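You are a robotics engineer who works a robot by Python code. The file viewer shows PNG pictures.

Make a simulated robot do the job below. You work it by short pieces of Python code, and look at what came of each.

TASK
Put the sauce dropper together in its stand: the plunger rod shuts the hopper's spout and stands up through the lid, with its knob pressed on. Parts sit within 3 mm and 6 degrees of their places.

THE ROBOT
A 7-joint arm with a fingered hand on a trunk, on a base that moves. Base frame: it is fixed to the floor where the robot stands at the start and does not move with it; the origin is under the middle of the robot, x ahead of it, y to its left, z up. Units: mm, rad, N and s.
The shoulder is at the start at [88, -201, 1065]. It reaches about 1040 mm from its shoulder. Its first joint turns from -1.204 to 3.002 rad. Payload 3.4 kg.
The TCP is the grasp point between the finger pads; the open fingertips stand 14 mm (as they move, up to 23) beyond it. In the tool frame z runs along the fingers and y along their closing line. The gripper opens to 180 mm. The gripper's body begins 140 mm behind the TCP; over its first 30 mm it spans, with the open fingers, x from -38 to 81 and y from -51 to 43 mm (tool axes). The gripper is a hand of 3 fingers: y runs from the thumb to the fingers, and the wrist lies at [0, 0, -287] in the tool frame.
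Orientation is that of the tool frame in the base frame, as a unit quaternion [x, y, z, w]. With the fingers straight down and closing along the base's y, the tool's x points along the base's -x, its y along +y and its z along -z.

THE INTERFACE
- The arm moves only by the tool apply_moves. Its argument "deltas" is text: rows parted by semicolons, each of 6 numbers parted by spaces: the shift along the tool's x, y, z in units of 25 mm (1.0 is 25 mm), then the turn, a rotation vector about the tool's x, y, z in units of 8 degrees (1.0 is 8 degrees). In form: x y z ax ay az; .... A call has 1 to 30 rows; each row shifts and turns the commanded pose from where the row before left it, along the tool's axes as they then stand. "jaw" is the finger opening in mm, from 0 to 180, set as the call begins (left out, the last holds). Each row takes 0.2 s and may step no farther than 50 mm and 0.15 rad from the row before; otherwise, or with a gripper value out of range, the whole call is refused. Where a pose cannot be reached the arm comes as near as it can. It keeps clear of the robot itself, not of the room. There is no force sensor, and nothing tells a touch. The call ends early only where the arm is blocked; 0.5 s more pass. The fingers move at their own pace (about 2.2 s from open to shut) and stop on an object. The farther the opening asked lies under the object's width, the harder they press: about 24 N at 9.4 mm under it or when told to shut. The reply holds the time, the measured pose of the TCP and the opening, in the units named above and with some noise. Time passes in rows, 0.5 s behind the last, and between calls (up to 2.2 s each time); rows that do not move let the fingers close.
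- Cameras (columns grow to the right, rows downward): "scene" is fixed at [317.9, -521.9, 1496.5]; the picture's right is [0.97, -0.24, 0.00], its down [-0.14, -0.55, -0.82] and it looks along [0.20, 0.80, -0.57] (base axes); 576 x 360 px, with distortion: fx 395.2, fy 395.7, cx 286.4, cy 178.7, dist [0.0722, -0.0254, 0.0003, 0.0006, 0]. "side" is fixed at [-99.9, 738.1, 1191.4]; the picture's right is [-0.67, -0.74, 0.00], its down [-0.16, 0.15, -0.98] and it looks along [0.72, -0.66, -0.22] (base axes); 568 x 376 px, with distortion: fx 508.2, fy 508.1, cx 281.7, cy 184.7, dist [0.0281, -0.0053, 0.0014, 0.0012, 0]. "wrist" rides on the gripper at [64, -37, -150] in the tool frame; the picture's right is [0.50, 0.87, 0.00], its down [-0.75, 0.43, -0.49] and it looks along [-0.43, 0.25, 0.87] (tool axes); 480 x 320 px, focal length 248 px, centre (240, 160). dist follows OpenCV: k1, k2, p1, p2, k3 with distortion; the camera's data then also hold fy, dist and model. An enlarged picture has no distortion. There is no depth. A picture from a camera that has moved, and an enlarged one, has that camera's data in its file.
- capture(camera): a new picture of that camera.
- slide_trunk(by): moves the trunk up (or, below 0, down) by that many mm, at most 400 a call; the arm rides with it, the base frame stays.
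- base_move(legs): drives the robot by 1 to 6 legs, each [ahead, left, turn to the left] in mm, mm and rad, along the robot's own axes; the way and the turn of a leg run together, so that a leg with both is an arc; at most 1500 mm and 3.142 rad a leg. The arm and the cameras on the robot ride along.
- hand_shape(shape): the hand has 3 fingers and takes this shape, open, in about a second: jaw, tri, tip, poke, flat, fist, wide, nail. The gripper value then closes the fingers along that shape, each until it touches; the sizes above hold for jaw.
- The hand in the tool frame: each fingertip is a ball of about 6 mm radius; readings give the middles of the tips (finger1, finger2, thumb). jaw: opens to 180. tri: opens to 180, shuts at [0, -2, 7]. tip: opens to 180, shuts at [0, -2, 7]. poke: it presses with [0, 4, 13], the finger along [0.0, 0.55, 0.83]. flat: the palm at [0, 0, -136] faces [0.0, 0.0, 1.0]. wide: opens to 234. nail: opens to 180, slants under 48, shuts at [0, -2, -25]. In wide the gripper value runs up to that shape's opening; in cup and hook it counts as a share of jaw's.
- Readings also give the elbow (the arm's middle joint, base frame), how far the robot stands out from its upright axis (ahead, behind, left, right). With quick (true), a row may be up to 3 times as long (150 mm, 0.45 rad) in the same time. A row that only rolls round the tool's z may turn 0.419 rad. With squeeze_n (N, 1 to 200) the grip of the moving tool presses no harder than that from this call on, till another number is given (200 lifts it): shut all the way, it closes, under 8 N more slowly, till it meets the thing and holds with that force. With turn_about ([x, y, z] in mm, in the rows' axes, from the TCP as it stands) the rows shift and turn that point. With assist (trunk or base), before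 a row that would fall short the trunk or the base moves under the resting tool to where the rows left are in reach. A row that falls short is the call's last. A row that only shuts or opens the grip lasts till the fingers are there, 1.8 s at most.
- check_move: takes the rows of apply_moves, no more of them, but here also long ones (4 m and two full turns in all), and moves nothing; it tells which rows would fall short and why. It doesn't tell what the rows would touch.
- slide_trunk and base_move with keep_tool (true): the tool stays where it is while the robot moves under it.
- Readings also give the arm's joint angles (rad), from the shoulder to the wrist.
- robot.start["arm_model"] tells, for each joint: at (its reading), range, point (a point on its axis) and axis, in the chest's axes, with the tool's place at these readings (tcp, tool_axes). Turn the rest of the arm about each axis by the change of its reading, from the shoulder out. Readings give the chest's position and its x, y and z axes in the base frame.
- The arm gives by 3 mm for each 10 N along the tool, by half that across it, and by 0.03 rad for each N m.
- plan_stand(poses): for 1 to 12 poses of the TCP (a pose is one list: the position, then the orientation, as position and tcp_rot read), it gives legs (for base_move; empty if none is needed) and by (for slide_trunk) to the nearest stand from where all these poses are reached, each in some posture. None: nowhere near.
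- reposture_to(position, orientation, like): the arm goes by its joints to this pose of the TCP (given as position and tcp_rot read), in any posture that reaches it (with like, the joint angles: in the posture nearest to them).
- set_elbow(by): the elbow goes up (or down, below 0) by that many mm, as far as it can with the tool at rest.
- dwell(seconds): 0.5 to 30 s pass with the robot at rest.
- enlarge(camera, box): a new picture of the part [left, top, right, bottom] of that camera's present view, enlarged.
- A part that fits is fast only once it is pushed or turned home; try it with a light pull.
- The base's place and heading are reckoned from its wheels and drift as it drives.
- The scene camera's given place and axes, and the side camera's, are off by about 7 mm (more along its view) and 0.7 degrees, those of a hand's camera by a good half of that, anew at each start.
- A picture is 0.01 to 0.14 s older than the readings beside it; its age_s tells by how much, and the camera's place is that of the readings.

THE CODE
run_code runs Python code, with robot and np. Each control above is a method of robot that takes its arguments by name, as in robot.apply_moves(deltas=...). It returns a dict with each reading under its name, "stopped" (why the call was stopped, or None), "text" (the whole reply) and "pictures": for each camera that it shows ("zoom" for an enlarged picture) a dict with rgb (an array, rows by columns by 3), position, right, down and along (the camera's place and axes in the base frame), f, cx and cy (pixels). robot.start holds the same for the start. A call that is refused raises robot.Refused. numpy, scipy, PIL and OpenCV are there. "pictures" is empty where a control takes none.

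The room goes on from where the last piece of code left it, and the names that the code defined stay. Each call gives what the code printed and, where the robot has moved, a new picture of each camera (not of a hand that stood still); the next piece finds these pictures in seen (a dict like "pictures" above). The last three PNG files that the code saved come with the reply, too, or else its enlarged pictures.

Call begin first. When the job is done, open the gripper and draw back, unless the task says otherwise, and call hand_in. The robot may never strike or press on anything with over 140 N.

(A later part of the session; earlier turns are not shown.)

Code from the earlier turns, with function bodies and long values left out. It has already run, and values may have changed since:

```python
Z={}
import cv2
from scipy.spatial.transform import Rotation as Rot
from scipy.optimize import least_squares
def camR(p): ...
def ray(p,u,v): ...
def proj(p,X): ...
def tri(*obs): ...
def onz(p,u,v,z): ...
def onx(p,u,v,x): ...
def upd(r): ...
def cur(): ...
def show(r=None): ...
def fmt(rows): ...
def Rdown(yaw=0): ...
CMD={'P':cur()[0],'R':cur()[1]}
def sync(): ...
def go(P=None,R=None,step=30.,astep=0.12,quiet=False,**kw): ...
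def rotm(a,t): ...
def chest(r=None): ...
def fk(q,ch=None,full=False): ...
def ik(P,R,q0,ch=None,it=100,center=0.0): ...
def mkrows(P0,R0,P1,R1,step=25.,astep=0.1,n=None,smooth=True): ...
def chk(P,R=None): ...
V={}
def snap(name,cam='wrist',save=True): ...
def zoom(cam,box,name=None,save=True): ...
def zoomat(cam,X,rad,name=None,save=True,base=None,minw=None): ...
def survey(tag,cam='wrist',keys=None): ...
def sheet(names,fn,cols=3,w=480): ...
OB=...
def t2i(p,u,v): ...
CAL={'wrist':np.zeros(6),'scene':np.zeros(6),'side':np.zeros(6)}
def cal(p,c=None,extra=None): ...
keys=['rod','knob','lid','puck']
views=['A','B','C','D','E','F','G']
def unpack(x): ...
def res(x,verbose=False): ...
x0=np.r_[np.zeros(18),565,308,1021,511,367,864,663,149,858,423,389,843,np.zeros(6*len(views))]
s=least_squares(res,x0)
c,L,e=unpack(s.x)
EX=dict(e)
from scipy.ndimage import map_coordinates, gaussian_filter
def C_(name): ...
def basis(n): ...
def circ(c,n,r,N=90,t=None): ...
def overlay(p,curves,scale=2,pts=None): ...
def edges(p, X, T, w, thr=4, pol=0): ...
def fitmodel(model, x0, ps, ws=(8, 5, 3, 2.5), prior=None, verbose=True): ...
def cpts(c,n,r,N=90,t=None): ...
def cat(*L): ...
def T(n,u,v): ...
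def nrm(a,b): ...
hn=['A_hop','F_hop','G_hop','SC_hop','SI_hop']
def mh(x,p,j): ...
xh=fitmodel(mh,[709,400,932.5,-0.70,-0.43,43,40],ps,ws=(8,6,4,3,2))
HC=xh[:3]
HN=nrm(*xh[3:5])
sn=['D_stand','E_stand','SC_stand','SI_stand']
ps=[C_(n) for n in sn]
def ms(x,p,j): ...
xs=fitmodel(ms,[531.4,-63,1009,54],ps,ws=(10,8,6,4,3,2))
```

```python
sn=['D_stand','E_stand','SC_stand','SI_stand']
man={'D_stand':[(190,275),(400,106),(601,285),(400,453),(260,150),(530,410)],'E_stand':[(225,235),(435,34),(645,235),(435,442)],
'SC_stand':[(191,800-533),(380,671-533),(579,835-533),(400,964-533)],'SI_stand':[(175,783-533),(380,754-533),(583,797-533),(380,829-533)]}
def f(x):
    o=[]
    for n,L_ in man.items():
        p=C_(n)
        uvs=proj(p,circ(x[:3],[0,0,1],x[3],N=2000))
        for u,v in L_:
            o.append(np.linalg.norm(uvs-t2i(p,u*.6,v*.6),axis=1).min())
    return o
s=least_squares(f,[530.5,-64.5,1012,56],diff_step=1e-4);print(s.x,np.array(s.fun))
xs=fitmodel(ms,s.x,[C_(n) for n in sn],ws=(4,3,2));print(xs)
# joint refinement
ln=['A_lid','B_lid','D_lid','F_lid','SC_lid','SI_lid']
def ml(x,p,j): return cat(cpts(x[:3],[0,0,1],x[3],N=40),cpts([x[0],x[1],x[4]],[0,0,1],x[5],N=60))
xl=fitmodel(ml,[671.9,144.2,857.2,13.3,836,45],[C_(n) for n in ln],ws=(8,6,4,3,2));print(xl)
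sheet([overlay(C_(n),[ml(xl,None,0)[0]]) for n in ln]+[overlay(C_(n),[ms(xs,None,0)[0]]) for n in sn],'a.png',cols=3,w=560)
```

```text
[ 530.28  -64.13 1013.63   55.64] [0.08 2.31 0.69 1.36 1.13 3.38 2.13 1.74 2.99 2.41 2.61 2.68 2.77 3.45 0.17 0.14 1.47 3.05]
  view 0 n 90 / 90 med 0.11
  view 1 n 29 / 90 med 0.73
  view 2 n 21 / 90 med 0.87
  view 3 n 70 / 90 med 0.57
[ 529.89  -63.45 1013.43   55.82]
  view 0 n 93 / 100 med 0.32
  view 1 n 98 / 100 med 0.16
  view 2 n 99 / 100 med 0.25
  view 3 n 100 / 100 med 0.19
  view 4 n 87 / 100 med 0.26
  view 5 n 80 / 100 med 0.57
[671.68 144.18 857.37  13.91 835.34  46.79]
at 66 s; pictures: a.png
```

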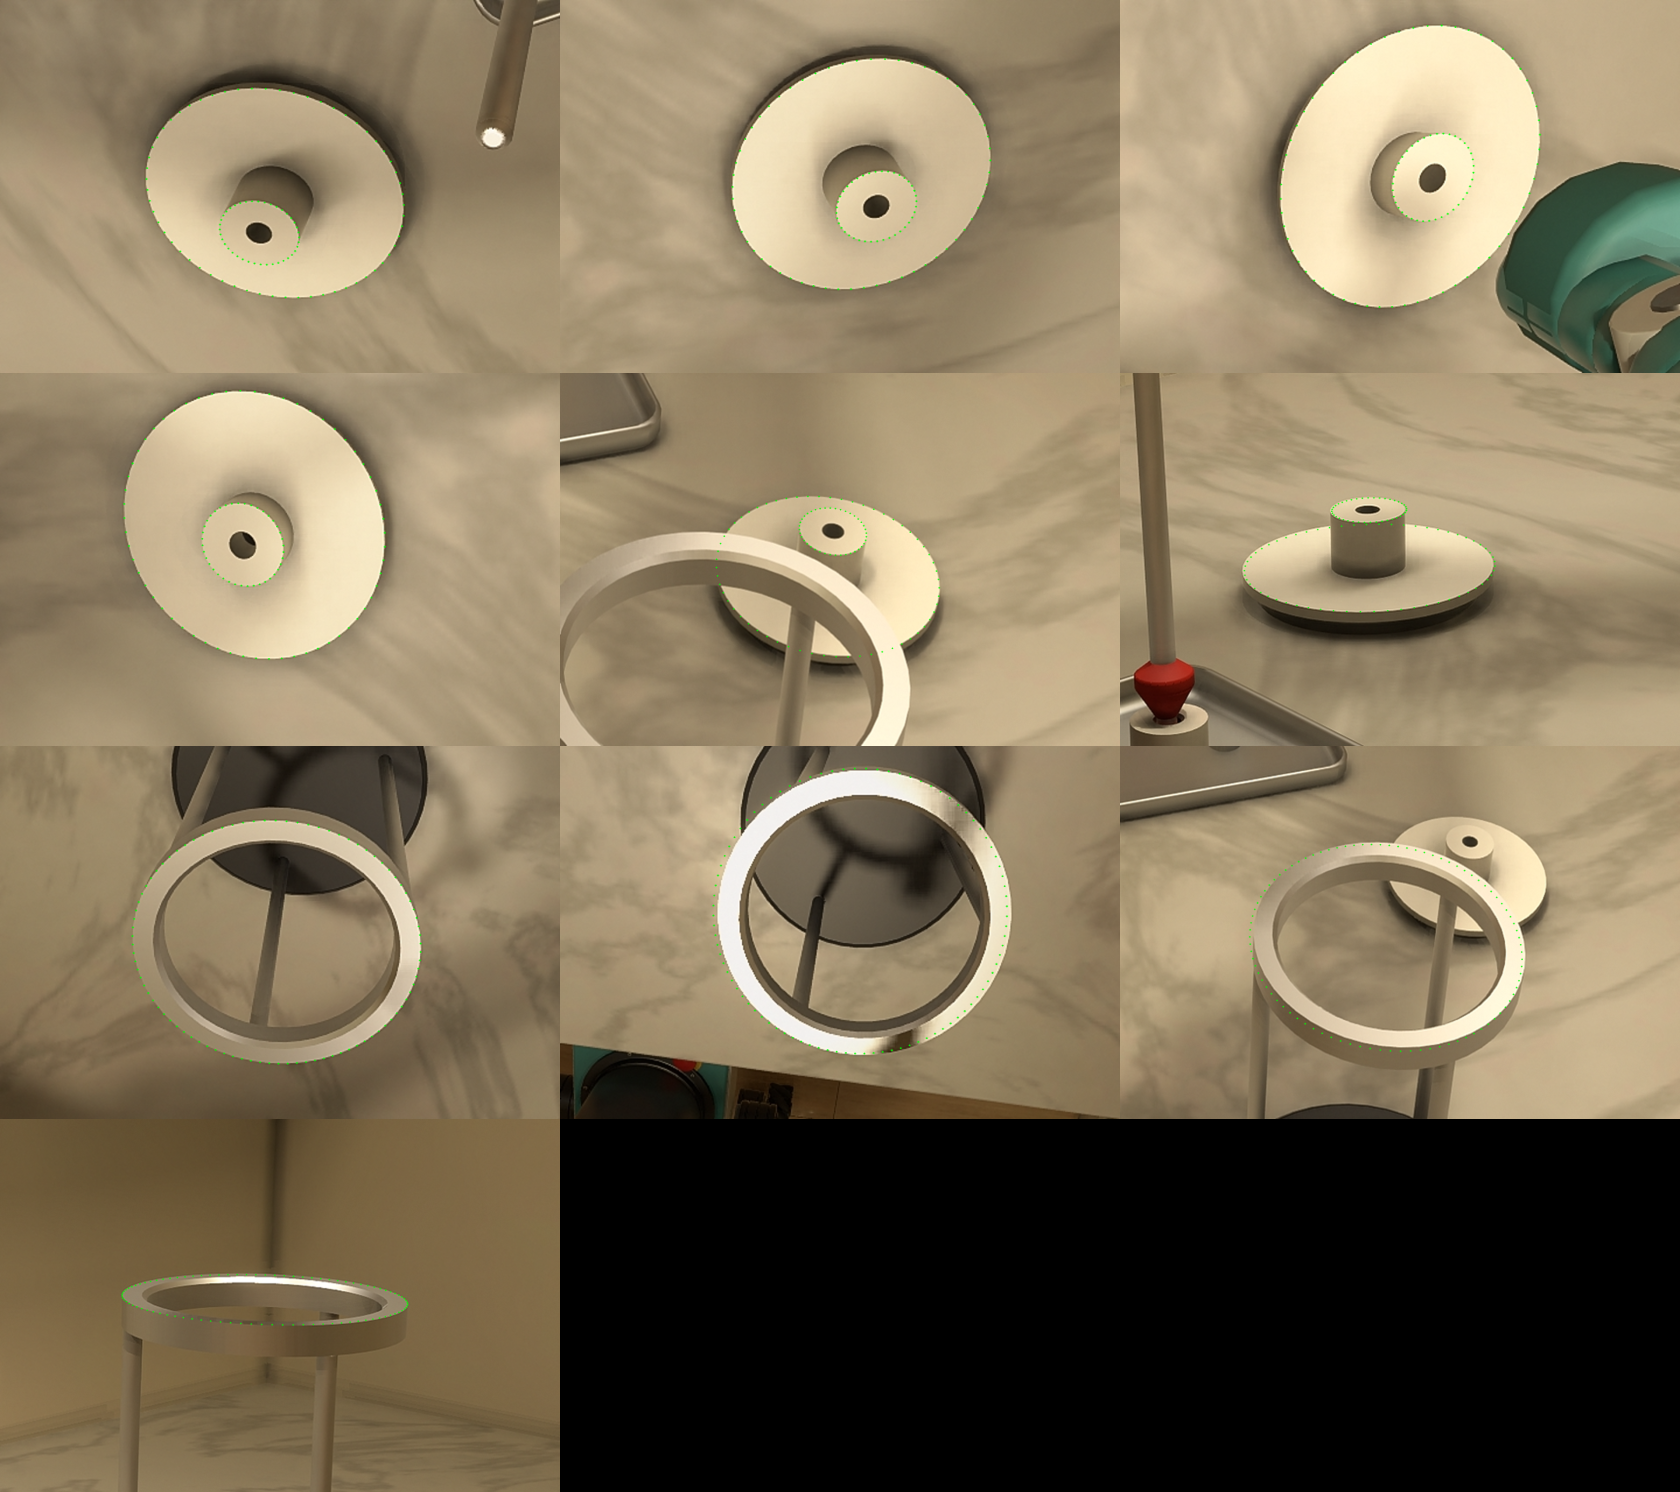

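```python
def mh1(x,p,j): return cpts(x[:3],nrm(x[3],x[4]),x[5])
groups=[('stand',ms,xs.copy(),sn),('lidc',ml,xl.copy(),ln),('hop',mh1,xh[:6].copy(),hn)]
ED={}
for g,m,x,names in groups:
    for n in names:
        p=C_(n)
        mm=lambda d,p,j: m(np.r_[x[:2]+d[:2],x[2]+(d[2] if g!='lidc' else 0),x[3:]],p,j)
        d=fitmodel(mm,[0,0,0],[p],ws=(7,5,3,2),prior=lambda d:d/1.5,verbose=False)
        ED[n]=edges(p,*mm(d,p,0),2.0);print(n,d,ED[n][2].sum())
nb=18+3*len(keys)+6*len(views)
def res2(x):
    c,L,e=unpack(x);o=list(res(x[:nb]));k=nb
    for g,m,x_,names in groups:
        xx=x[k:k+len(x_)];k+=len(x_)
        for n in names:
            p=cal(Z[n],c[Z[n]['cam']],e.get(n.split('_')[0]));ee,nn,ok=ED[n]
            r=((proj(p,m(xx,p,0)[0])-ee)*nn).sum(1)[ok]
            r=np.sign(r)*np.sqrt(np.log1p((r/.7)**2))*.7
            o+=list(r/2.0)
    return np.array(o)
x0=np.r_[CAL['wrist'],CAL['scene'],CAL['side'],np.concatenate([L[k] for k in keys]),np.concatenate([EX[v] for v in views]),np.concatenate([g[2] for g in groups])]
s=least_squares(res2,x0,max_nfev=40);c,L,e=unpack(s.x);print(c,L,e,s.cost,s.x[nb:])
CAL.update(c);EX=dict(e)
xs=s.x[nb:nb+4];xl=s.x[nb+4:nb+10];xh=s.x[nb+10:]
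print(fitmodel(ms,xs,[C_(n) for n in sn],ws=(3,2)))
```

```text
D_stand [ 0.05 -0.07 -0.21] 90
E_stand [-0.21 -1.71  0.18] 90
SC_stand [ 2.47  2.3  -1.22] 83
SI_stand [-0.68  0.61  0.16] 71
A_lid [-0.17 -0.15  0.  ] 92
B_lid [-0.03  0.12  0.  ] 99
D_lid [-0.13 -0.09  0.  ] 99
F_lid [0.1  0.02 0.  ] 100
SC_lid [0.19 0.11 0.  ] 87
SI_lid [0.52 0.35 0.  ] 94
A_hop [-0.33 -0.22  0.01] 90
F_hop [-0.12 -0.12 -0.07] 90
G_hop [ 0.1  -0.11  1.22] 90
SC_hop [-1.57  0.03 -0.23] 78
SI_hop [-0.4   0.95  0.83] 90
{'wrist': array([ 0.39,  2.3 ,  2.82,  0.49,  2.41, -1.6 ]), 'scene': array([-0.57,  1.69, -1.31,  1.25, 16.44, -0.92]), 'side': array([ 1.26, -5.32, -3.16, -4.82,  8.02, -4.78])} {'rod': array([ 573.92,  303.98, 1020.65]), 'knob': array([521.16, 363.47, 862.71]), 'lid': array([672.27, 143.78, 855.52]), 'puck': array([431.79, 386.09, 840.95])} {'A': array([-0.18,  0.43, -0.27,  1.47,  0.91,  0.42]), 'B': array([ 0.18, -0.36,  0.26, -0.54,  0.46,  1.55]), 'C': array([-0.55, -0.12, -0.02, -0.36,  0.48,  0.6 ]), 'D': array([ 0.11, -0.21,  0.05, -0.47, -0.26, -0.28]), 'E': array([ 0.21,  0.63, -0.11,  0.73, -0.3 , -0.23]), 'F': array([ 0.26, -0.45,  0.92,  0.6 , -1.13, -0.26]), 'G': array([-0.01,  0.11, -0.87, -0.03,  0.79, -1.7 ])} 28.461183640092695 [ 529.99  -64.16 1012.51   55.94  672.16  143.83  855.66   13.96  833.67   46.95  705.31  398.47  937.15   -0.71   -0.47   41.83]
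  view 0 n 90 / 90 med 0.07
  view 1 n 90 / 90 med 0.09
  view 2 n 83 / 90 med 0.1
  view 3 n 80 / 90 med 0.16
[ 529.99  -64.16 1012.52   55.94]
at 66 s; pictures: none, as the robot has not moved
```

```python
def jaw(w,n=None,**kw):
    n=n or 1
    r=upd(robot.apply_moves(deltas='; '.join(['0 0 0 0 0 0']*n),jaw=w,**kw));return r
ims=[]
for w in (140,110,88,30,6):
    r=jaw(w,3);print(w,r['opening'],r['fingertips'],r['clock'])
    if w in (110,30,6):
        zoomat('side',np.array(r['position'])+[0,0,70],115,'hand%d'%w,False);ims.append('hand%d'%w)
        if w==6:
            zoomat('side',np.array(r['position']),30,'handz',False);ims.append('handz');snap('hw',save=False);ims.append(V['hw']['rgb'])
            zoomat('scene',np.array(r['position'])+[0,0,0],30,'handz2',False);ims.append('handz2')
sheet(ims,'a.png',cols=3,w=560)
HC=xh[:3];HN=nrm(*xh[3:5])
def mf(x,p,j): return cpts(HC-x[0]*HN,HN,x[1])
print('flange',fitmodel(mf,[28,54.5],[C_(n) for n in hn],ws=(4,3,2)))
def mo(x,p,j): return cpts(HC,HN,x[0])
print('outer',fitmodel(mo,[44.8],[C_(n) for n in hn],ws=(3,2)))
ht=tri(T('A_hop',122,47),T('F_hop',345,17),T('SC_hop',142,312),T('SI_hop',357,278))[0]
d=ht-HC;print('handle end: axial',d@HN,'radial',np.linalg.norm(d-(d@HN)*HN));HH=d-(d@HN)*HN;HH/=np.linalg.norm(HH);print(HH)
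```

```text
140 139.4 [[66.8, 38.2, 7.3], [-65.9, 38.2, 6.6], [0.7, -75.9, 7.5]] 68.0
110 110.3 [[52.9, 30.5, 6.5], [-53.3, 29.2, 6.1], [-0.1, -61.0, 6.6]] 69.8
88 88.5 [[44.2, 26.9, 6.9], [-43.9, 26.3, 6.9], [0.8, -50.3, 6.7]] 71.0
30 28.0 [[18.3, 11.2, 8.0], [-18.7, 11.1, 8.3], [0.0, -20.1, 7.2]] 72.6
6 5.5 [[7.7, 4.8, 6.4], [-8.0, 5.3, 6.6], [0.1, -10.4, 8.2]] 74.1
  view 0 n 73 / 90 med 0.27
  view 1 n 72 / 90 med 0.28
  view 2 n 65 / 90 med 0.19
  view 3 n 53 / 90 med 0.32
  view 4 n 39 / 90 med 0.19
flange [24.04 53.93]
  view 0 n 86 / 90 med 0.28
  view 1 n 87 / 90 med 0.18
  view 2 n 74 / 90 med 0.2
  view 3 n 82 / 90 med 0.24
  view 4 n 75 / 90 med 0.18
outer [44.94]
handle end: axial -12.173198591033128 radial 131.59915618812246
[-0.64 -0.41 -0.65]
at 74 s; pictures: scene, wrist, side, a.png
```

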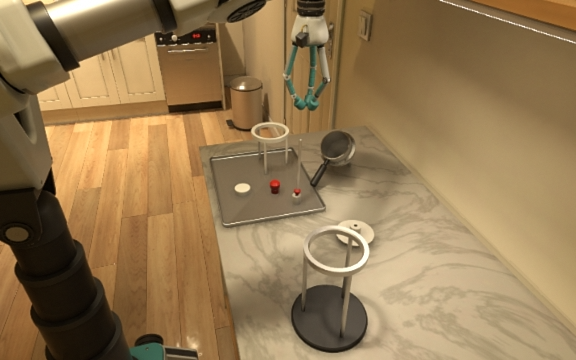

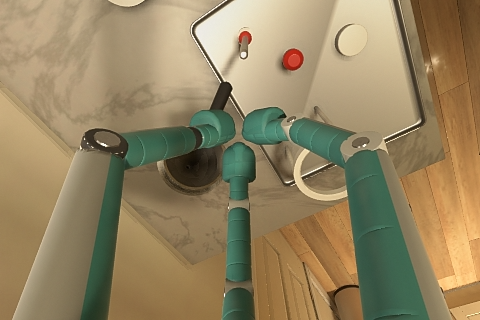

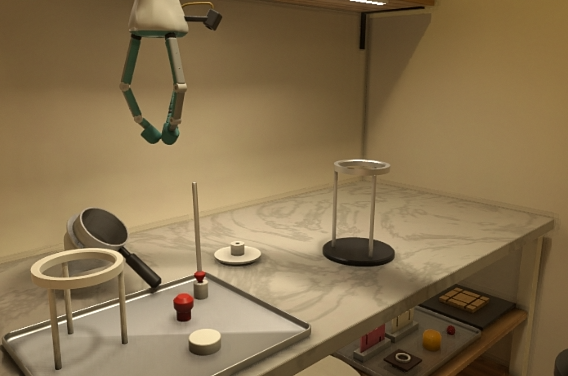

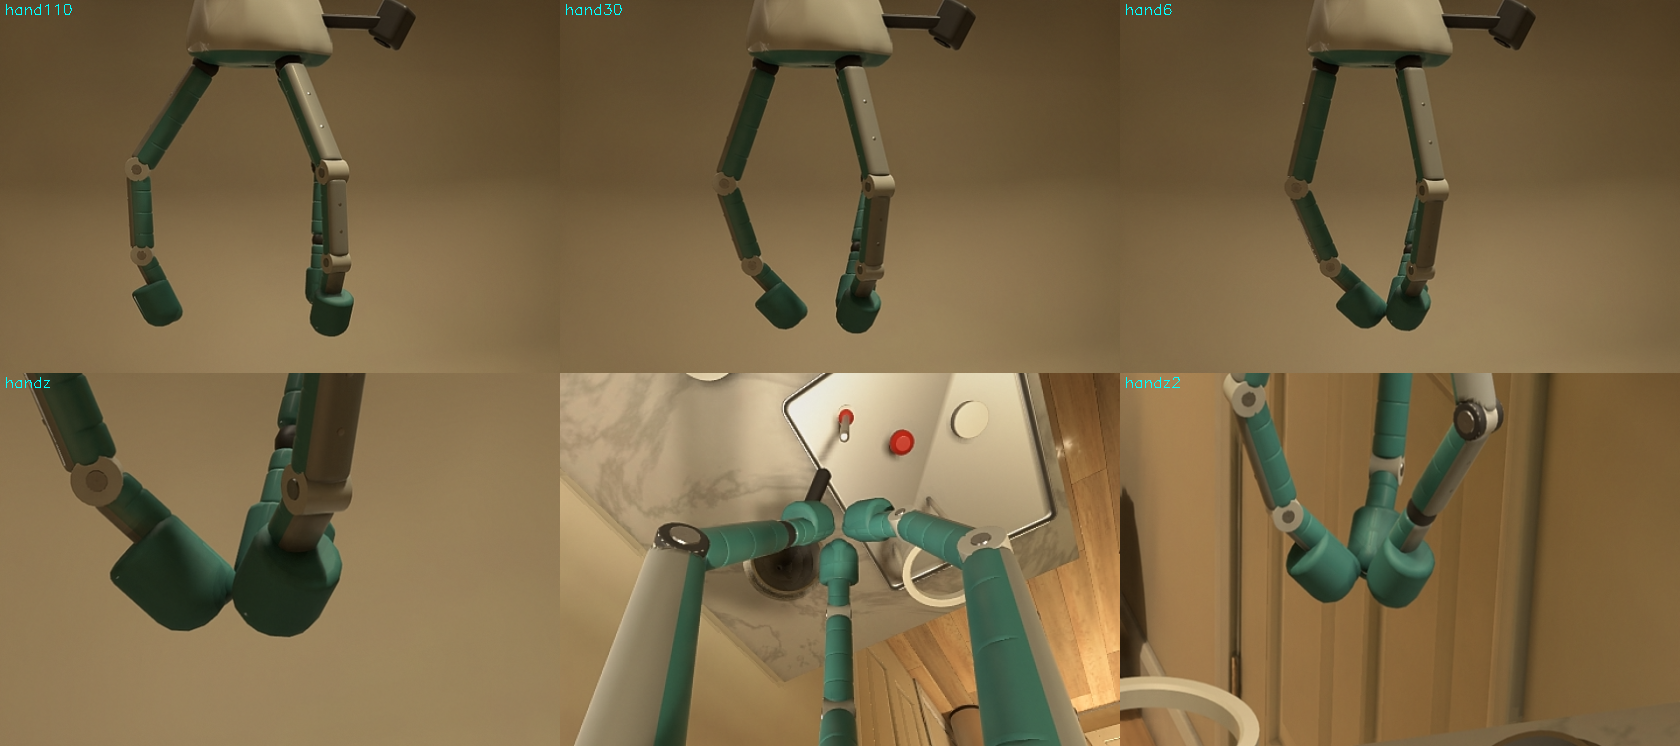

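```python
def hand_spheres(w):
    # rough sphere model in the tool frame
    rt=w/2+6
    k1=np.interp(w,[6,30,110,180],[47,52,73,85]);k2=np.interp(w,[6,30,110,180],[32,40,72,100])
    z1=np.interp(w,[6,110,180],[-62,-72,-80]);z2=np.interp(w,[6,110,180],[-18,-24,-30])
    S=[]
    for a in (30,150,270):
        e=np.array([np.cos(np.radians(a)),np.sin(np.radians(a)),0]);z=np.array([0,0,1.])
        ch=[33*e-132*z,k1*e+z1*z,k2*e+z2*z,(rt+6)*e+1*z]
        for A,B in zip(ch[:-1],ch[1:]):
            for t in np.linspace(0,1,8): S.append([*(A+(B-A)*t),10])
        S.append([*ch[-1],14])
    for z in np.arange(-146,-190,-8):
        for a in range(0,360,20): S.append([42*np.cos(np.radians(a)),42*np.sin(np.radians(a)),z,10])
    for z in np.arange(-200,-260,-10): S.append([0,0,z,45])
    S.append([0,0,-287,65]);S.append([68,-39,-158,22]);S.append([50,-29,-160,12])
    return np.array(S)
ROD=np.array([573.9,304,1020.7])
OBS={'rod':np.c_[ROD-np.outer(np.arange(0,190,4),[0,0,1]),np.full(48,4)],
     'rack':np.c_[circ([535,514,943],[0,0,1],52,60),np.full(60,9)]}
def clear(P,R,w,obs=None):
    S=hand_spheres(w);X=R.apply(S[:,:3])+P;o={}
    for k,O in (obs or OBS).items():
        o[k]=round(float((np.linalg.norm(X[:,None]-O[None,:,:3],axis=2)-S[:,3:4]-O[None,:,3]).min()),1)
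    o['zmin']=round(float((X[:,2]-S[:,3]).min()),1);return o
def Rfrom(zdir,hdir,alpha):
    z=np.array(zdir,float);z/=np.linalg.norm(z);h=np.array(hdir,float);h=h-(h@z)*z;h/=np.linalg.norm(h)
    return Rot.from_matrix(np.c_[h,np.cross(z,h),z])*Rot.from_euler('z',-alpha,degrees=True)
Rg=Rfrom(-HN,HH,210);Pg=HC-4*HN
print(Pg,Rg.as_quat(),Rg.inv().apply(HH))
qs=[1.8,0,-1.8,1.1,-1.2,1.5,-1.6]
for P in [Pg+45*HN+[0,0,150],Pg+45*HN+[0,0,100],Pg+45*HN+[0,0,50],Pg+45*HN,Pg+20*HN,Pg,Pg+[0,0,30],Pg+[0,0,80],Pg+[0,0,150]]:
    qq,e,m,pts=ik(P,Rg,qs,center=0.3)
    print(P,clear(P,Rg,125),qq,round(e,4),m.min().round(2),pts[3],pts[5])
```

```text
[707.49 399.89 934.11] [-0.8  -0.49 -0.35  0.01] [-0.87 -0.5   0.  ]
[ 683.02  383.94 1118.35] {'rod': 123.3, 'rack': 145.6, 'zmin': 1079.2} [ 1.7   0.12 -1.62  1.28 -1.88  0.99 -1.38] 0.0 0.52 [ 408.46  -53.92 1361.34] [ 526.95  282.12 1336.96]
[ 683.02  383.94 1068.35] {'rod': 97.7, 'rack': 103.0, 'zmin': 1029.2} [ 1.62  0.12 -1.64  1.28 -1.96  0.95 -1.35] 0.0 0.52 [ 410.72  -52.73 1332.15] [ 526.95  282.12 1286.96]
[ 683.02  383.94 1018.35] {'rod': 68.3, 'rack': 68.1, 'zmin': 979.2} [ 1.55  0.11 -1.66  1.27 -2.04  0.91 -1.33] 0.0 0.51 [ 410.78  -49.69 1301.96] [ 526.95  282.13 1236.96]
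[683.02 383.94 968.35] {'rod': 19.1, 'rack': 52.7, 'zmin': 929.2} [ 1.47  0.1  -1.68  1.23 -2.12  0.86 -1.31] 0.0 0.5 [ 408.4   -44.74 1271.11] [ 526.95  282.13 1186.96]
[696.61 392.8  949.33] {'rod': 13.4, 'rack': 53.0, 'zmin': 910.1} [ 1.43  0.06 -1.67  1.14 -2.11  0.82 -1.36] 0.0 0.46 [ 406.35  -28.43 1256.98] [ 540.54  290.99 1167.94]
[707.49 399.89 934.11] {'rod': 13.5, 'rack': 54.0, 'zmin': 894.9} [ 1.4   0.02 -1.67  1.05 -2.1   0.79 -1.41] 0.0 0.42 [ 403.74  -14.16 1245.69] [ 551.41  298.08 1152.72]
[707.49 399.89 964.11] {'rod': 33.0, 'rack': 57.9, 'zmin': 924.9} [ 1.45  0.03 -1.66  1.08 -2.07  0.82 -1.41] 0.0 0.43 [ 407.    -18.86 1263.78] [ 551.41  298.08 1182.72]
[ 707.49  399.89 1014.11] {'rod': 72.4, 'rack': 73.5, 'zmin': 974.9} [ 1.52  0.05 -1.65  1.12 -2.    0.88 -1.42] 0.0 0.45 [ 410.29  -24.57 1293.8 ] [ 551.41  298.08 1232.72]
[ 707.49  399.89 1084.11] {'rod': 126.4, 'rack': 120.9, 'zmin': 1044.9} [ 1.63  0.06 -1.62  1.14 -1.9   0.94 -1.45] 0.0 0.46 [ 410.75  -28.67 1335.01] [ 551.41  298.07 1302.72]
at 74 s; pictures: none, as the robot has not moved
```

```python
go([600,340,1130],Rdown(-220),astep=0.14,jaw=125,quiet=True)
go([600,340,1130],Rdown(-120),astep=0.14,quiet=True)
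Pg=HC-3*HN
go(Pg+50*HN+[0,0,130],Rg)
go(Pg+50*HN+[0,0,30],Rg,step=20)
r=upd(robot.dwell(seconds=1));show()
b=snap('H',save=False);zoomat('wrist',HC,70,'H_hop',False,b)
p=C_('H_hop');x=fitmodel(mh1,xh,[p],ws=(8,5,3,2),prior=lambda x:np.r_[(x[5]-41.85)*20,(x[3:5]-xh[3:5])*20]);print(x,xh)
zoomat('side',[640,360,980],130,'t1',False);zoomat('scene',[640,360,980],130,'t2',False)
sheet([overlay(p,[mh1(xh,0,0)[0],mh1(x,0,0)[0]]),'t1','t2'],'a.png',cols=2,w=700)
```

```text
pos [677.9, 382.8, 1103.2] rot [0.8, 0.49, 0.346, -0.014] open 127.7 stopped None
  q [1.855, 0.099, -1.88, 1.311, -1.714, 0.812, -1.3] elbow [399.7, -44.0, 1409.6] trunk [-422.0, 120.0] base [1.1, 164.4, 0.005]
  err [-1.86  0.99  0.29] [0.29, 0.12, 0.33]
pos [679.3, 383.3, 1004.9] rot [0.8, 0.49, 0.346, -0.014] open 127.7 stopped None
  q [1.735, 0.056, -1.976, 1.279, -1.862, 0.698, -1.185] elbow [407.9, -29.8, 1364.2] trunk [-422.0, 120.0] base [1.1, 164.3, 0.005]
  err [-0.46  1.49  1.99] [0.29, 0.12, 0.33]
pos [679.3, 383.2, 1004.7] rot [0.8, 0.49, 0.346, -0.014] open 127.7 stopped None
  q [1.735, 0.056, -1.976, 1.279, -1.864, 0.698, -1.185] elbow [407.9, -29.8, 1364.2] trunk [-422.0, 120.0] base [1.1, 164.3, 0.005]
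  view 0 n 90 / 90 med 0.07
[705.14 397.25 936.02  -0.71  -0.47  41.85] [705.31 398.47 937.15  -0.71  -0.47  41.83]
at 89 s; pictures: scene, wrist, side, a.png
```

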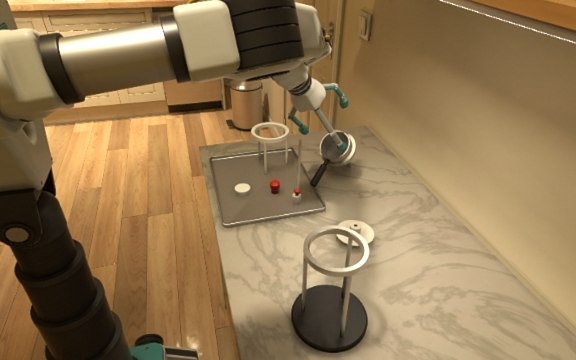

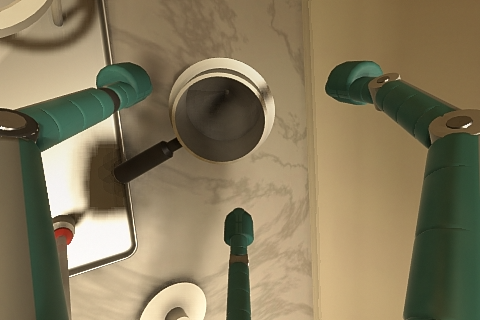

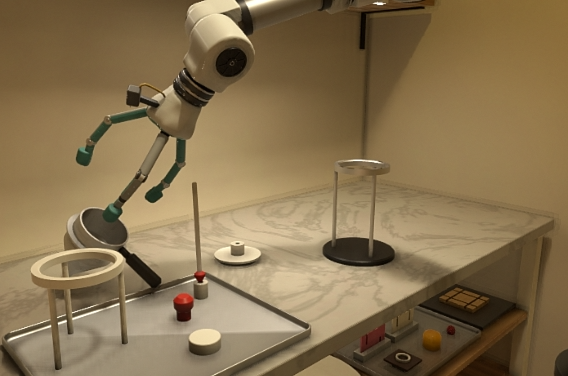

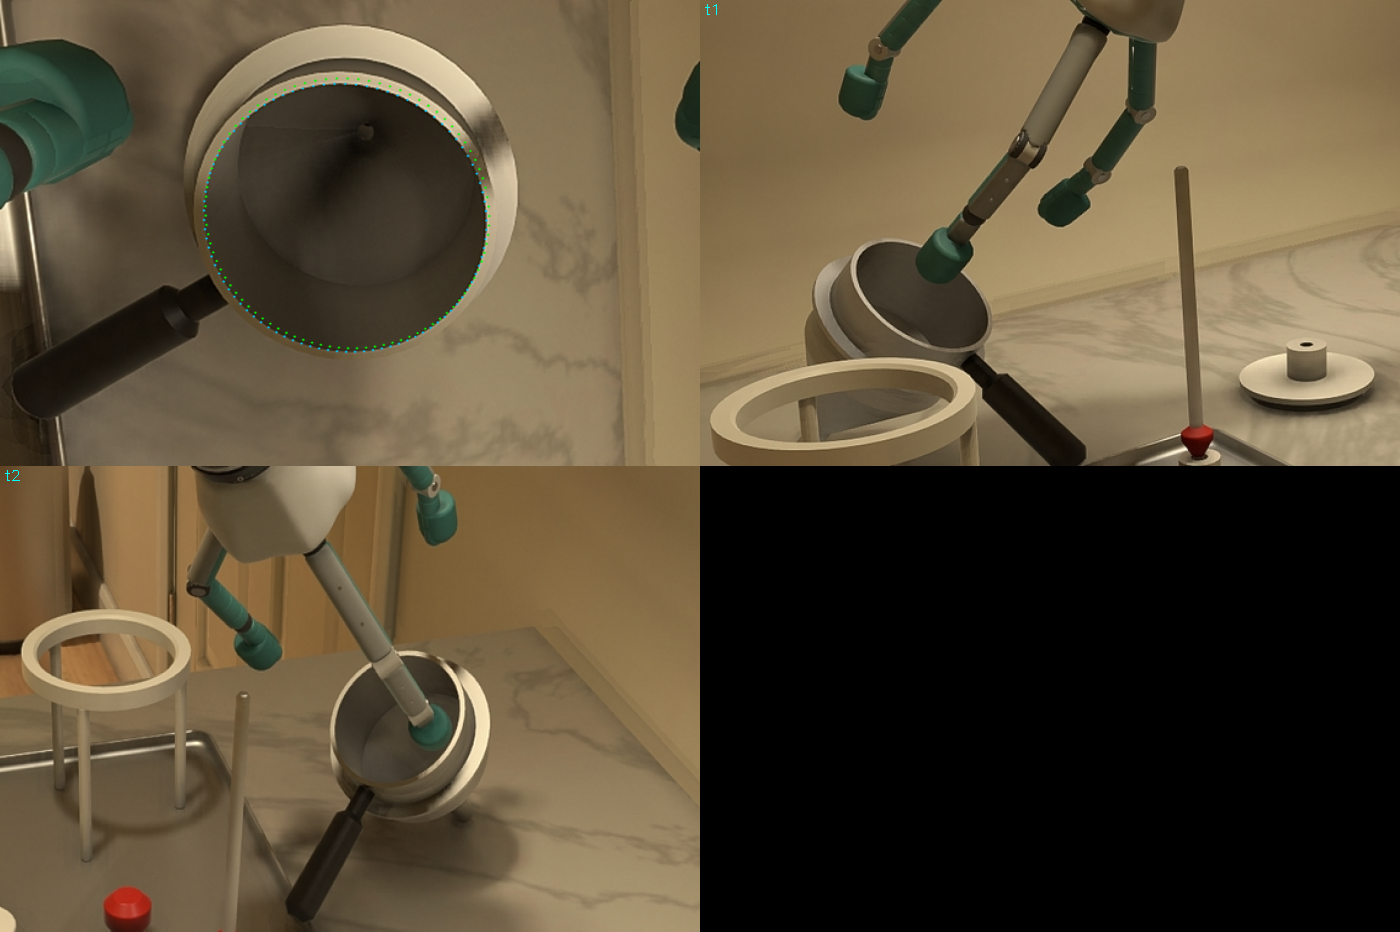

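```python
Ms=[];Ts=[]
for n,p in V.items():
    if p['cam']=='wrist':
        Rt=Rot.from_quat(p['quat']);Ms.append((Rt.inv()*Rot.from_matrix(camR(p).T)).as_quat());Ts.append(Rt.inv().apply(p['position']-p['tcp']))
RM=Rot.from_quat(Ms).mean();TM=np.mean(Ts,0);print(RM.as_matrix().T.round(4).tolist(),TM,np.std(Ts,0))
def toolcam(p):
    # calibrated wrist camera, expressed in the tool frame
    R=RM.as_matrix();o=dict(p);o.update(position=TM.copy(),right=R[:,0],down=R[:,1],along=R[:,2]);return cal(o)
def toolpose(p):
    R=Rot.from_matrix(camR(p).T)*RM.inv();return np.array(p['position'])-R.apply(TM),R
def hop_in_tool(name,c0,n0,freen=True):
    p=toolcam(Z[name])
    m=lambda x,p,j: cat(cpts(x[:3],nrm(x[3],x[4]),41.85),cpts(x[:3],nrm(x[3],x[4]),44.95),cpts(x[:3]+24.04*nrm(x[3],x[4]),nrm(x[3],x[4]),53.93))
    m1=lambda x,p,j: cpts(x[:3],nrm(x[3],x[4]),41.85)
    x0=np.r_[c0,n0[0]/n0[2],n0[1]/n0[2]]
    x=fitmodel(m1,x0,[p],ws=(10,6,3),prior=lambda x:(x[3:5]-x0[3:5])*200,verbose=False)
    x=fitmodel(m,x,[p],ws=(3,2.5,2),prior=lambda x:(x[3:5]-x0[3:5])*20)
    return x,overlay(p,[m(x,p,0)[0]])
Pt,Rt=toolpose(Z['H_hop'])
x,im=hop_in_tool('H_hop',Rt.inv().apply(HC-Pt),Rt.inv().apply(-HN));print(x)
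hc=CMD['P']+CMD['R'].apply(x[:3]);hn_=-CMD['R'].apply(nrm(*x[3:5]));print(hc,hn_,HN)
Rg=Rfrom(-hn_,HH,210);Pg=hc-3*hn_
go(Pg+42*hn_,Rg,step=12,quiet=True)
go(Pg+20*hn_,Rg,step=8)
r=upd(robot.dwell(seconds=1))
zoomat('wrist',HC,62,'I_hop',False)
x,im=hop_in_tool('I_hop',[0,0,17],[0,0,1]);print(x)
zoomat('side',[640,360,960],110,'t1',False);zoomat('scene',[640,360,960],110,'t2',False)
sheet([im,'t1','t2'],'a.png',cols=2,w=700)
```

```text
[[0.4997, 0.8662, 0.0007], [-0.7537, 0.4353, -0.4923], [-0.4268, 0.2455, 0.8704]] [  63.7   -37.28 -150.08] [1.08 0.98 0.81]
  view 0 n 229 / 270 med 0.08
[-20.72  -9.37  70.25  -0.01   0.01]
[704.67 395.54 934.76] [-0.55 -0.35  0.76] [-0.54 -0.35  0.76]
pos [694.1, 390.3, 948.3] rot [0.802, 0.487, 0.345, -0.007] open 127.7 stopped None
  q [1.635, -0.005, -2.004, 1.152, -1.909, 0.649, -1.199] elbow [409.9, -5.5, 1325.3] trunk [-422.0, 120.0] base [1.1, 164.3, 0.005]
  err [-1.28  0.65  0.58] [0.09, -0.01, -0.02]
  view 0 n 219 / 270 med 0.09
[ 0.41 -0.39 17.27  0.   -0.01]
at 93 s; pictures: scene, wrist, side, a.png
```

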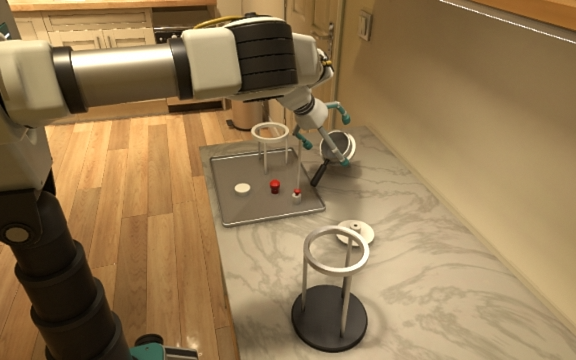

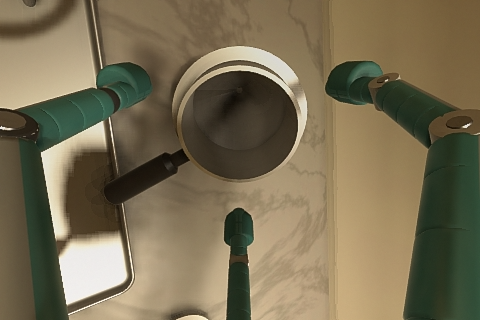

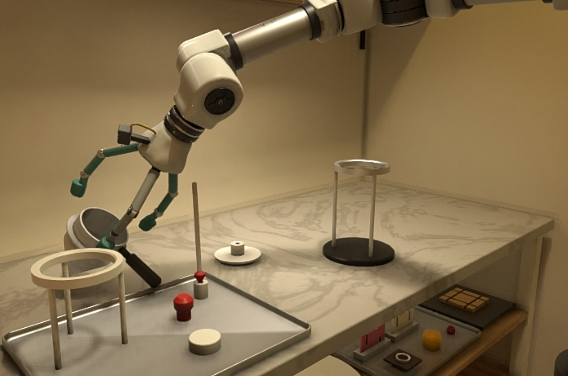

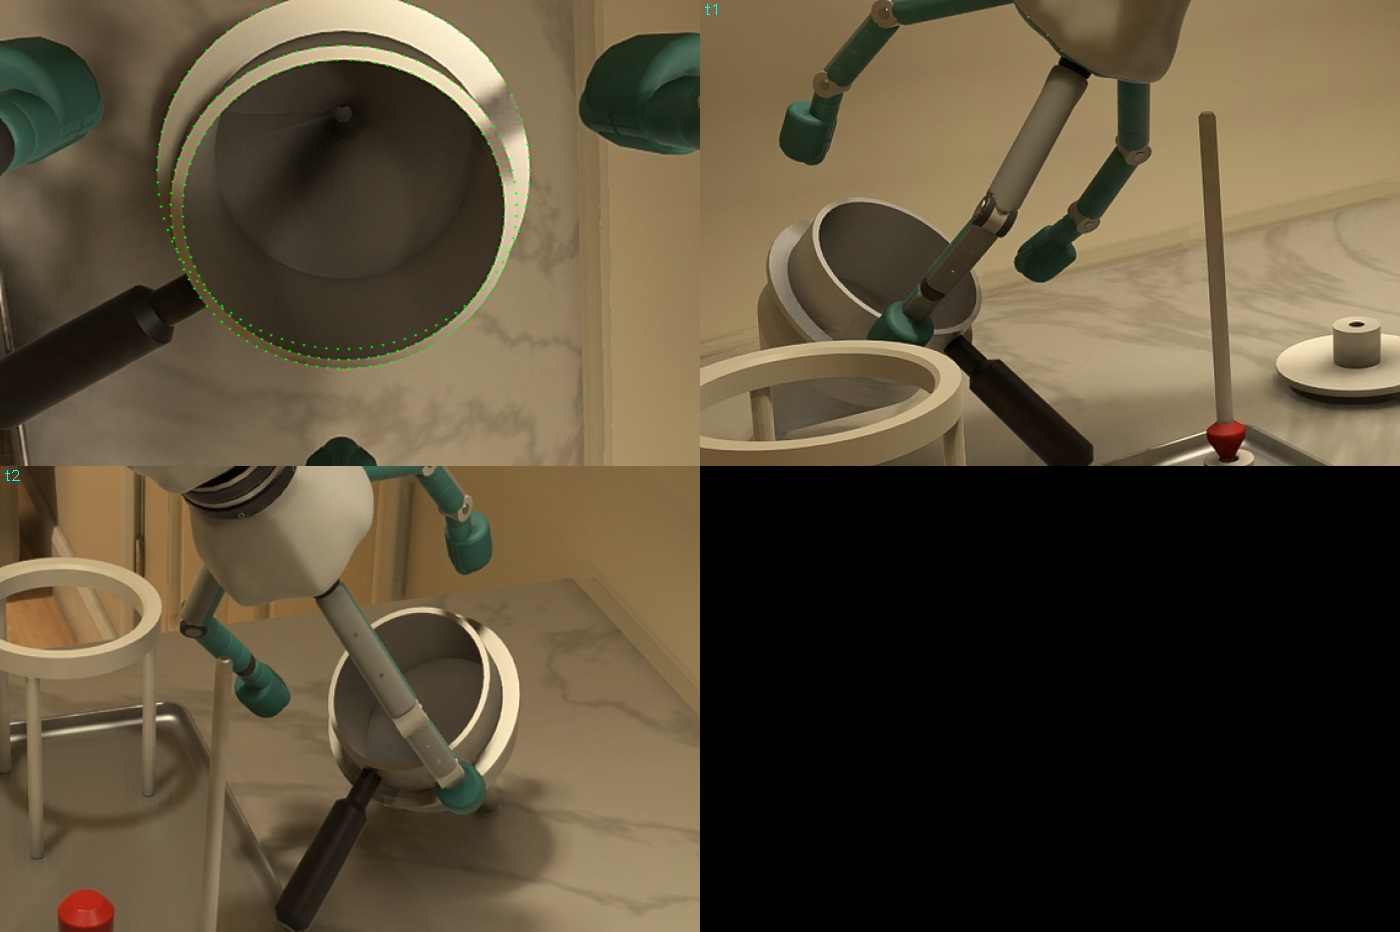

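```python
def gorel(d,**kw): return go(CMD['P']+CMD['R'].apply(d),**kw)
gorel([0.4,-0.4,20.5],step=6)
r=jaw(104,4);print(r['opening'],r['fingertips'])
zoomat('wrist',HC,62,'I_hop',False)
x,im=hop_in_tool('I_hop',[0,0,-3],[0,0,1]);print(x)
zoomat('side',HC,70,'t1',False);zoomat('scene',HC,70,'t2',False);zoomat('side',ROD,60,'t3',False)
sheet([im,'t1','t2','t3'],'a.png',cols=2,w=700)
```

```text
pos [705.7, 399.3, 932.4] rot [0.802, 0.487, 0.346, -0.008] open 127.7 stopped None
  q [1.59, -0.037, -2.002, 1.065, -1.89, 0.628, -1.255] elbow [407.5, 8.2, 1307.9] trunk [-422.0, 120.0] base [1.1, 164.3, 0.005]
  err [-0.68  2.02  0.21] [0.24, -0.05, 0.02]
104.5 [[51.1, 28.8, 6.5], [-51.0, 29.4, 7.1], [0.0, -58.7, 6.7]]
  view 0 n 121 / 270 med 0.54
[ 1.13  3.92 -5.16 -0.14  0.05]
at 97 s; pictures: scene, wrist, side, a.png
```

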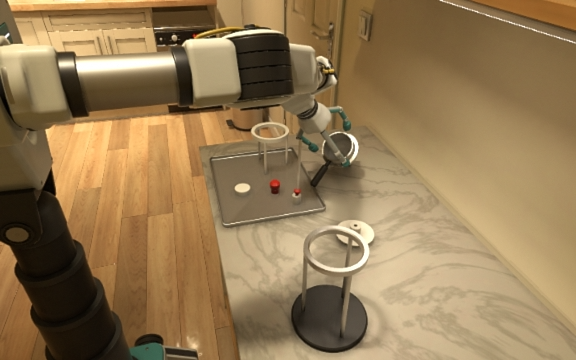

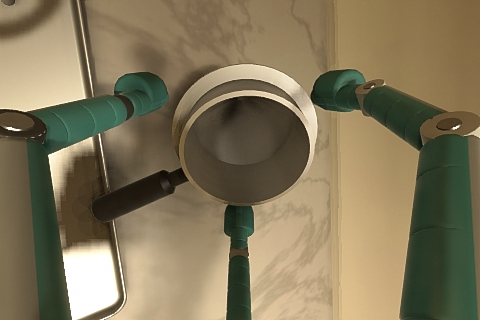

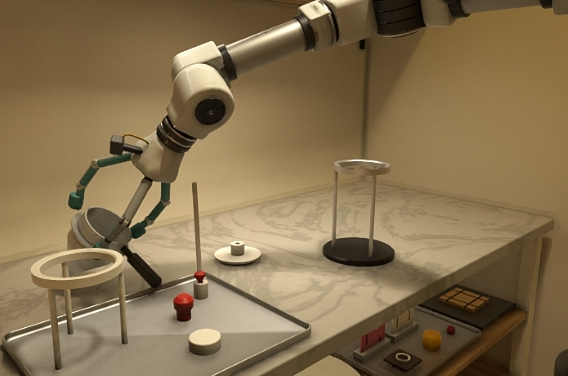

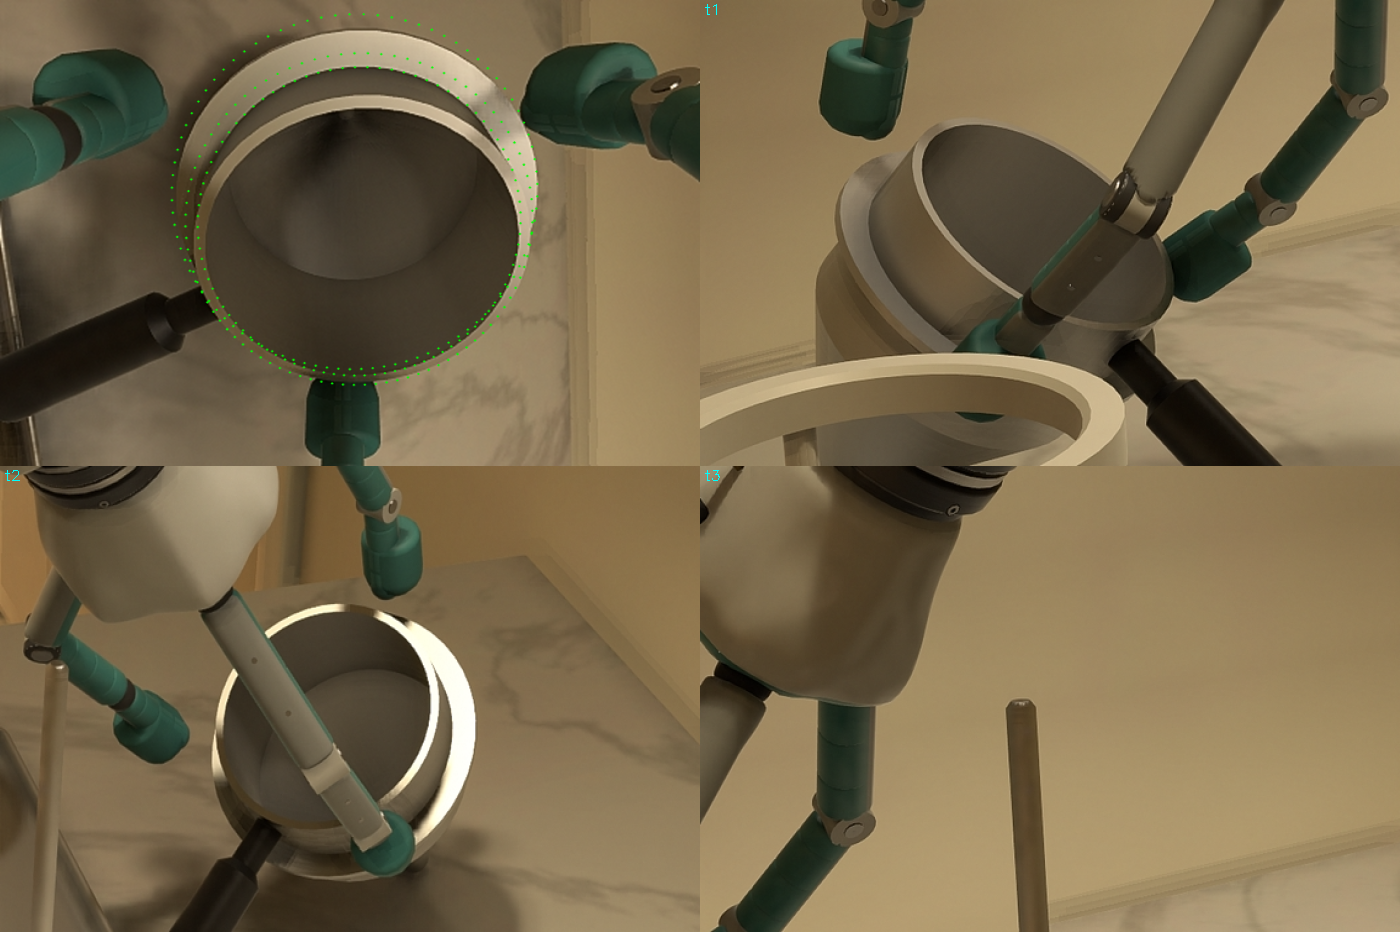

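```python
def fit_manual(obs,x0,r):
    def f(x):
        o=[]
        X=circ(x[:3],nrm(x[3],x[4]),r,N=3000)
        for p,L_,sc in obs:
            uvs=proj(p,X)
            for u,v in L_: o.append(np.linalg.norm(uvs-t2i(p,u*sc,v*sc),axis=1).min())
        return o
    s=least_squares(f,x0,diff_step=1e-4,x_scale=[1,1,1,.02,.02]);print(s.x,np.array(s.fun));return s.x
p=toolcam(Z['I_hop'])
x=fit_manual([(p,[(360,108),(206,245),(519,240),(365,369),(260,143),(470,143),(250,333),(475,328)],480/700)],[-5,3,-2,0.1,-0.1],41.85)
x,im=hop_in_tool('I_hop',x[:3],nrm(*x[3:5]));print(x,np.degrees(np.arccos(nrm(*x[3:5])[2])))
Pt,Rt=toolpose(Z['I_hop']);c=Pt+Rt.apply(x[:3]);n=-Rt.apply(nrm(*x[3:5]));print(c,n)
sheet([im]+[overlay(C_(k),[circ(c,n,41.85),circ(c-24*n,n,53.9)]) for k in ('t1','t2')],'a.png',cols=2,w=700)
```

```text
[-5.42  8.8  -2.61  0.08 -0.06] [0.49 0.08 0.13 0.44 0.26 0.43 0.36 0.24]
  view 0 n 216 / 270 med 0.08
[-5.55  8.81 -3.24  0.04 -0.07] 4.47007179730233
[710.07 388.35 936.37] [-0.5  -0.42  0.76]
at 97 s; pictures: a.png
```

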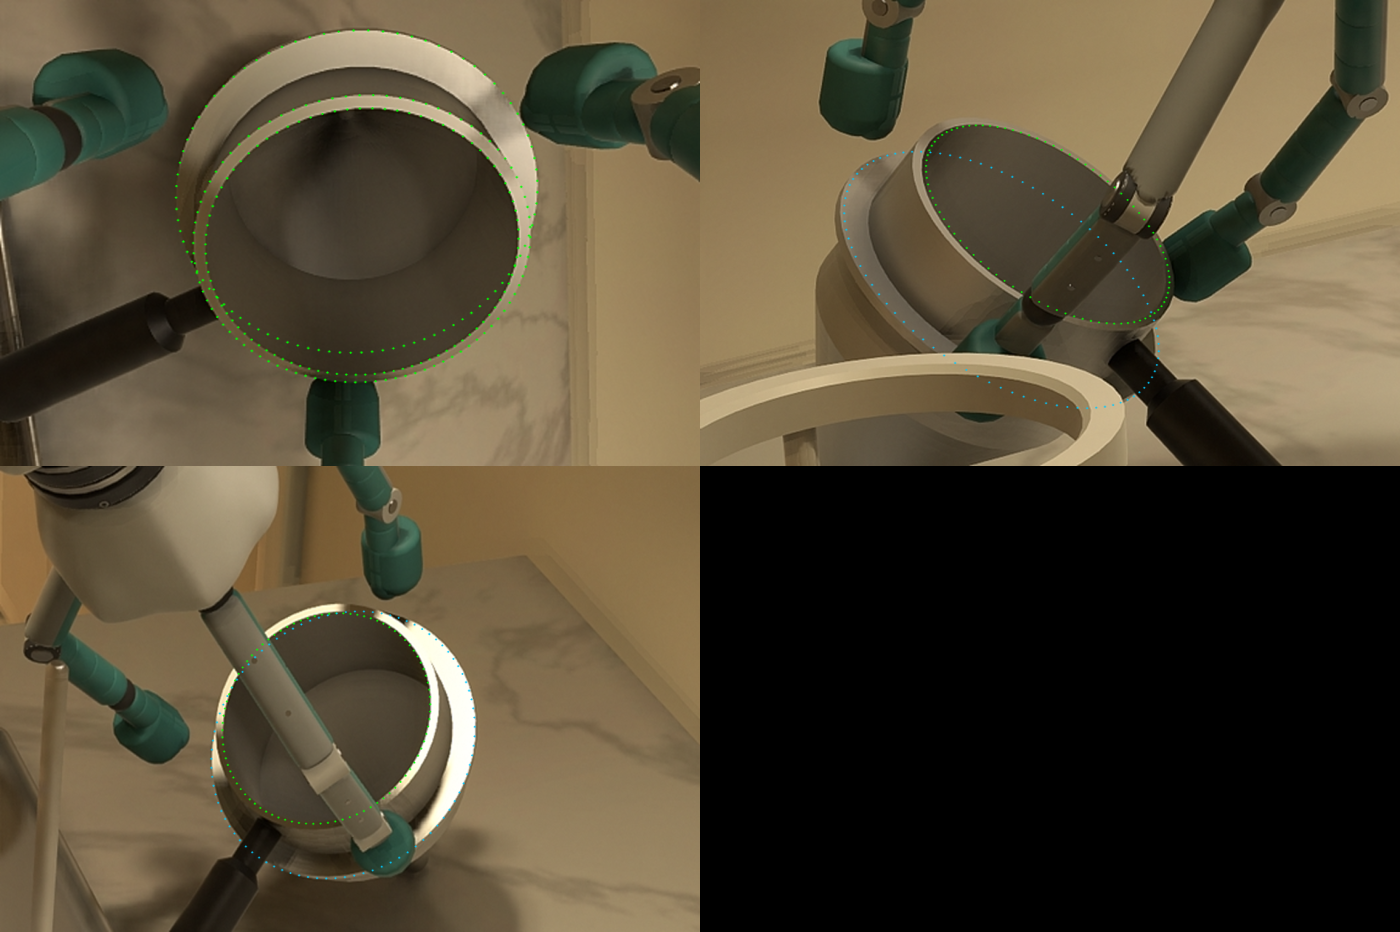

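```python
r=jaw(98,3);print(r['opening'],r['fingertips'])
r=jaw(93,3);print(r['opening'],r['fingertips'])
zoomat('wrist',HC,62,'I_hop',False)
x,im=hop_in_tool('I_hop',[-2,3,-3],[0.01,-0.02,1]);print(x)
zoomat('side',HC,70,'t1',False);zoomat('scene',HC,70,'t2',False)
sheet([im,'t1','t2'],'a.png',cols=2,w=700)
```

```text
98.2 [[48.5, 28.4, 7.4], [-48.3, 26.9, 6.3], [0.5, -55.7, 6.7]]
93.0 [[46.4, 26.1, 6.8], [-46.7, 25.4, 7.0], [0.5, -53.2, 7.6]]
  view 0 n 200 / 270 med 0.07
[ 1.83 -3.35 -3.65 -0.01  0.01]
at 99 s; pictures: scene, wrist, side, a.png
```

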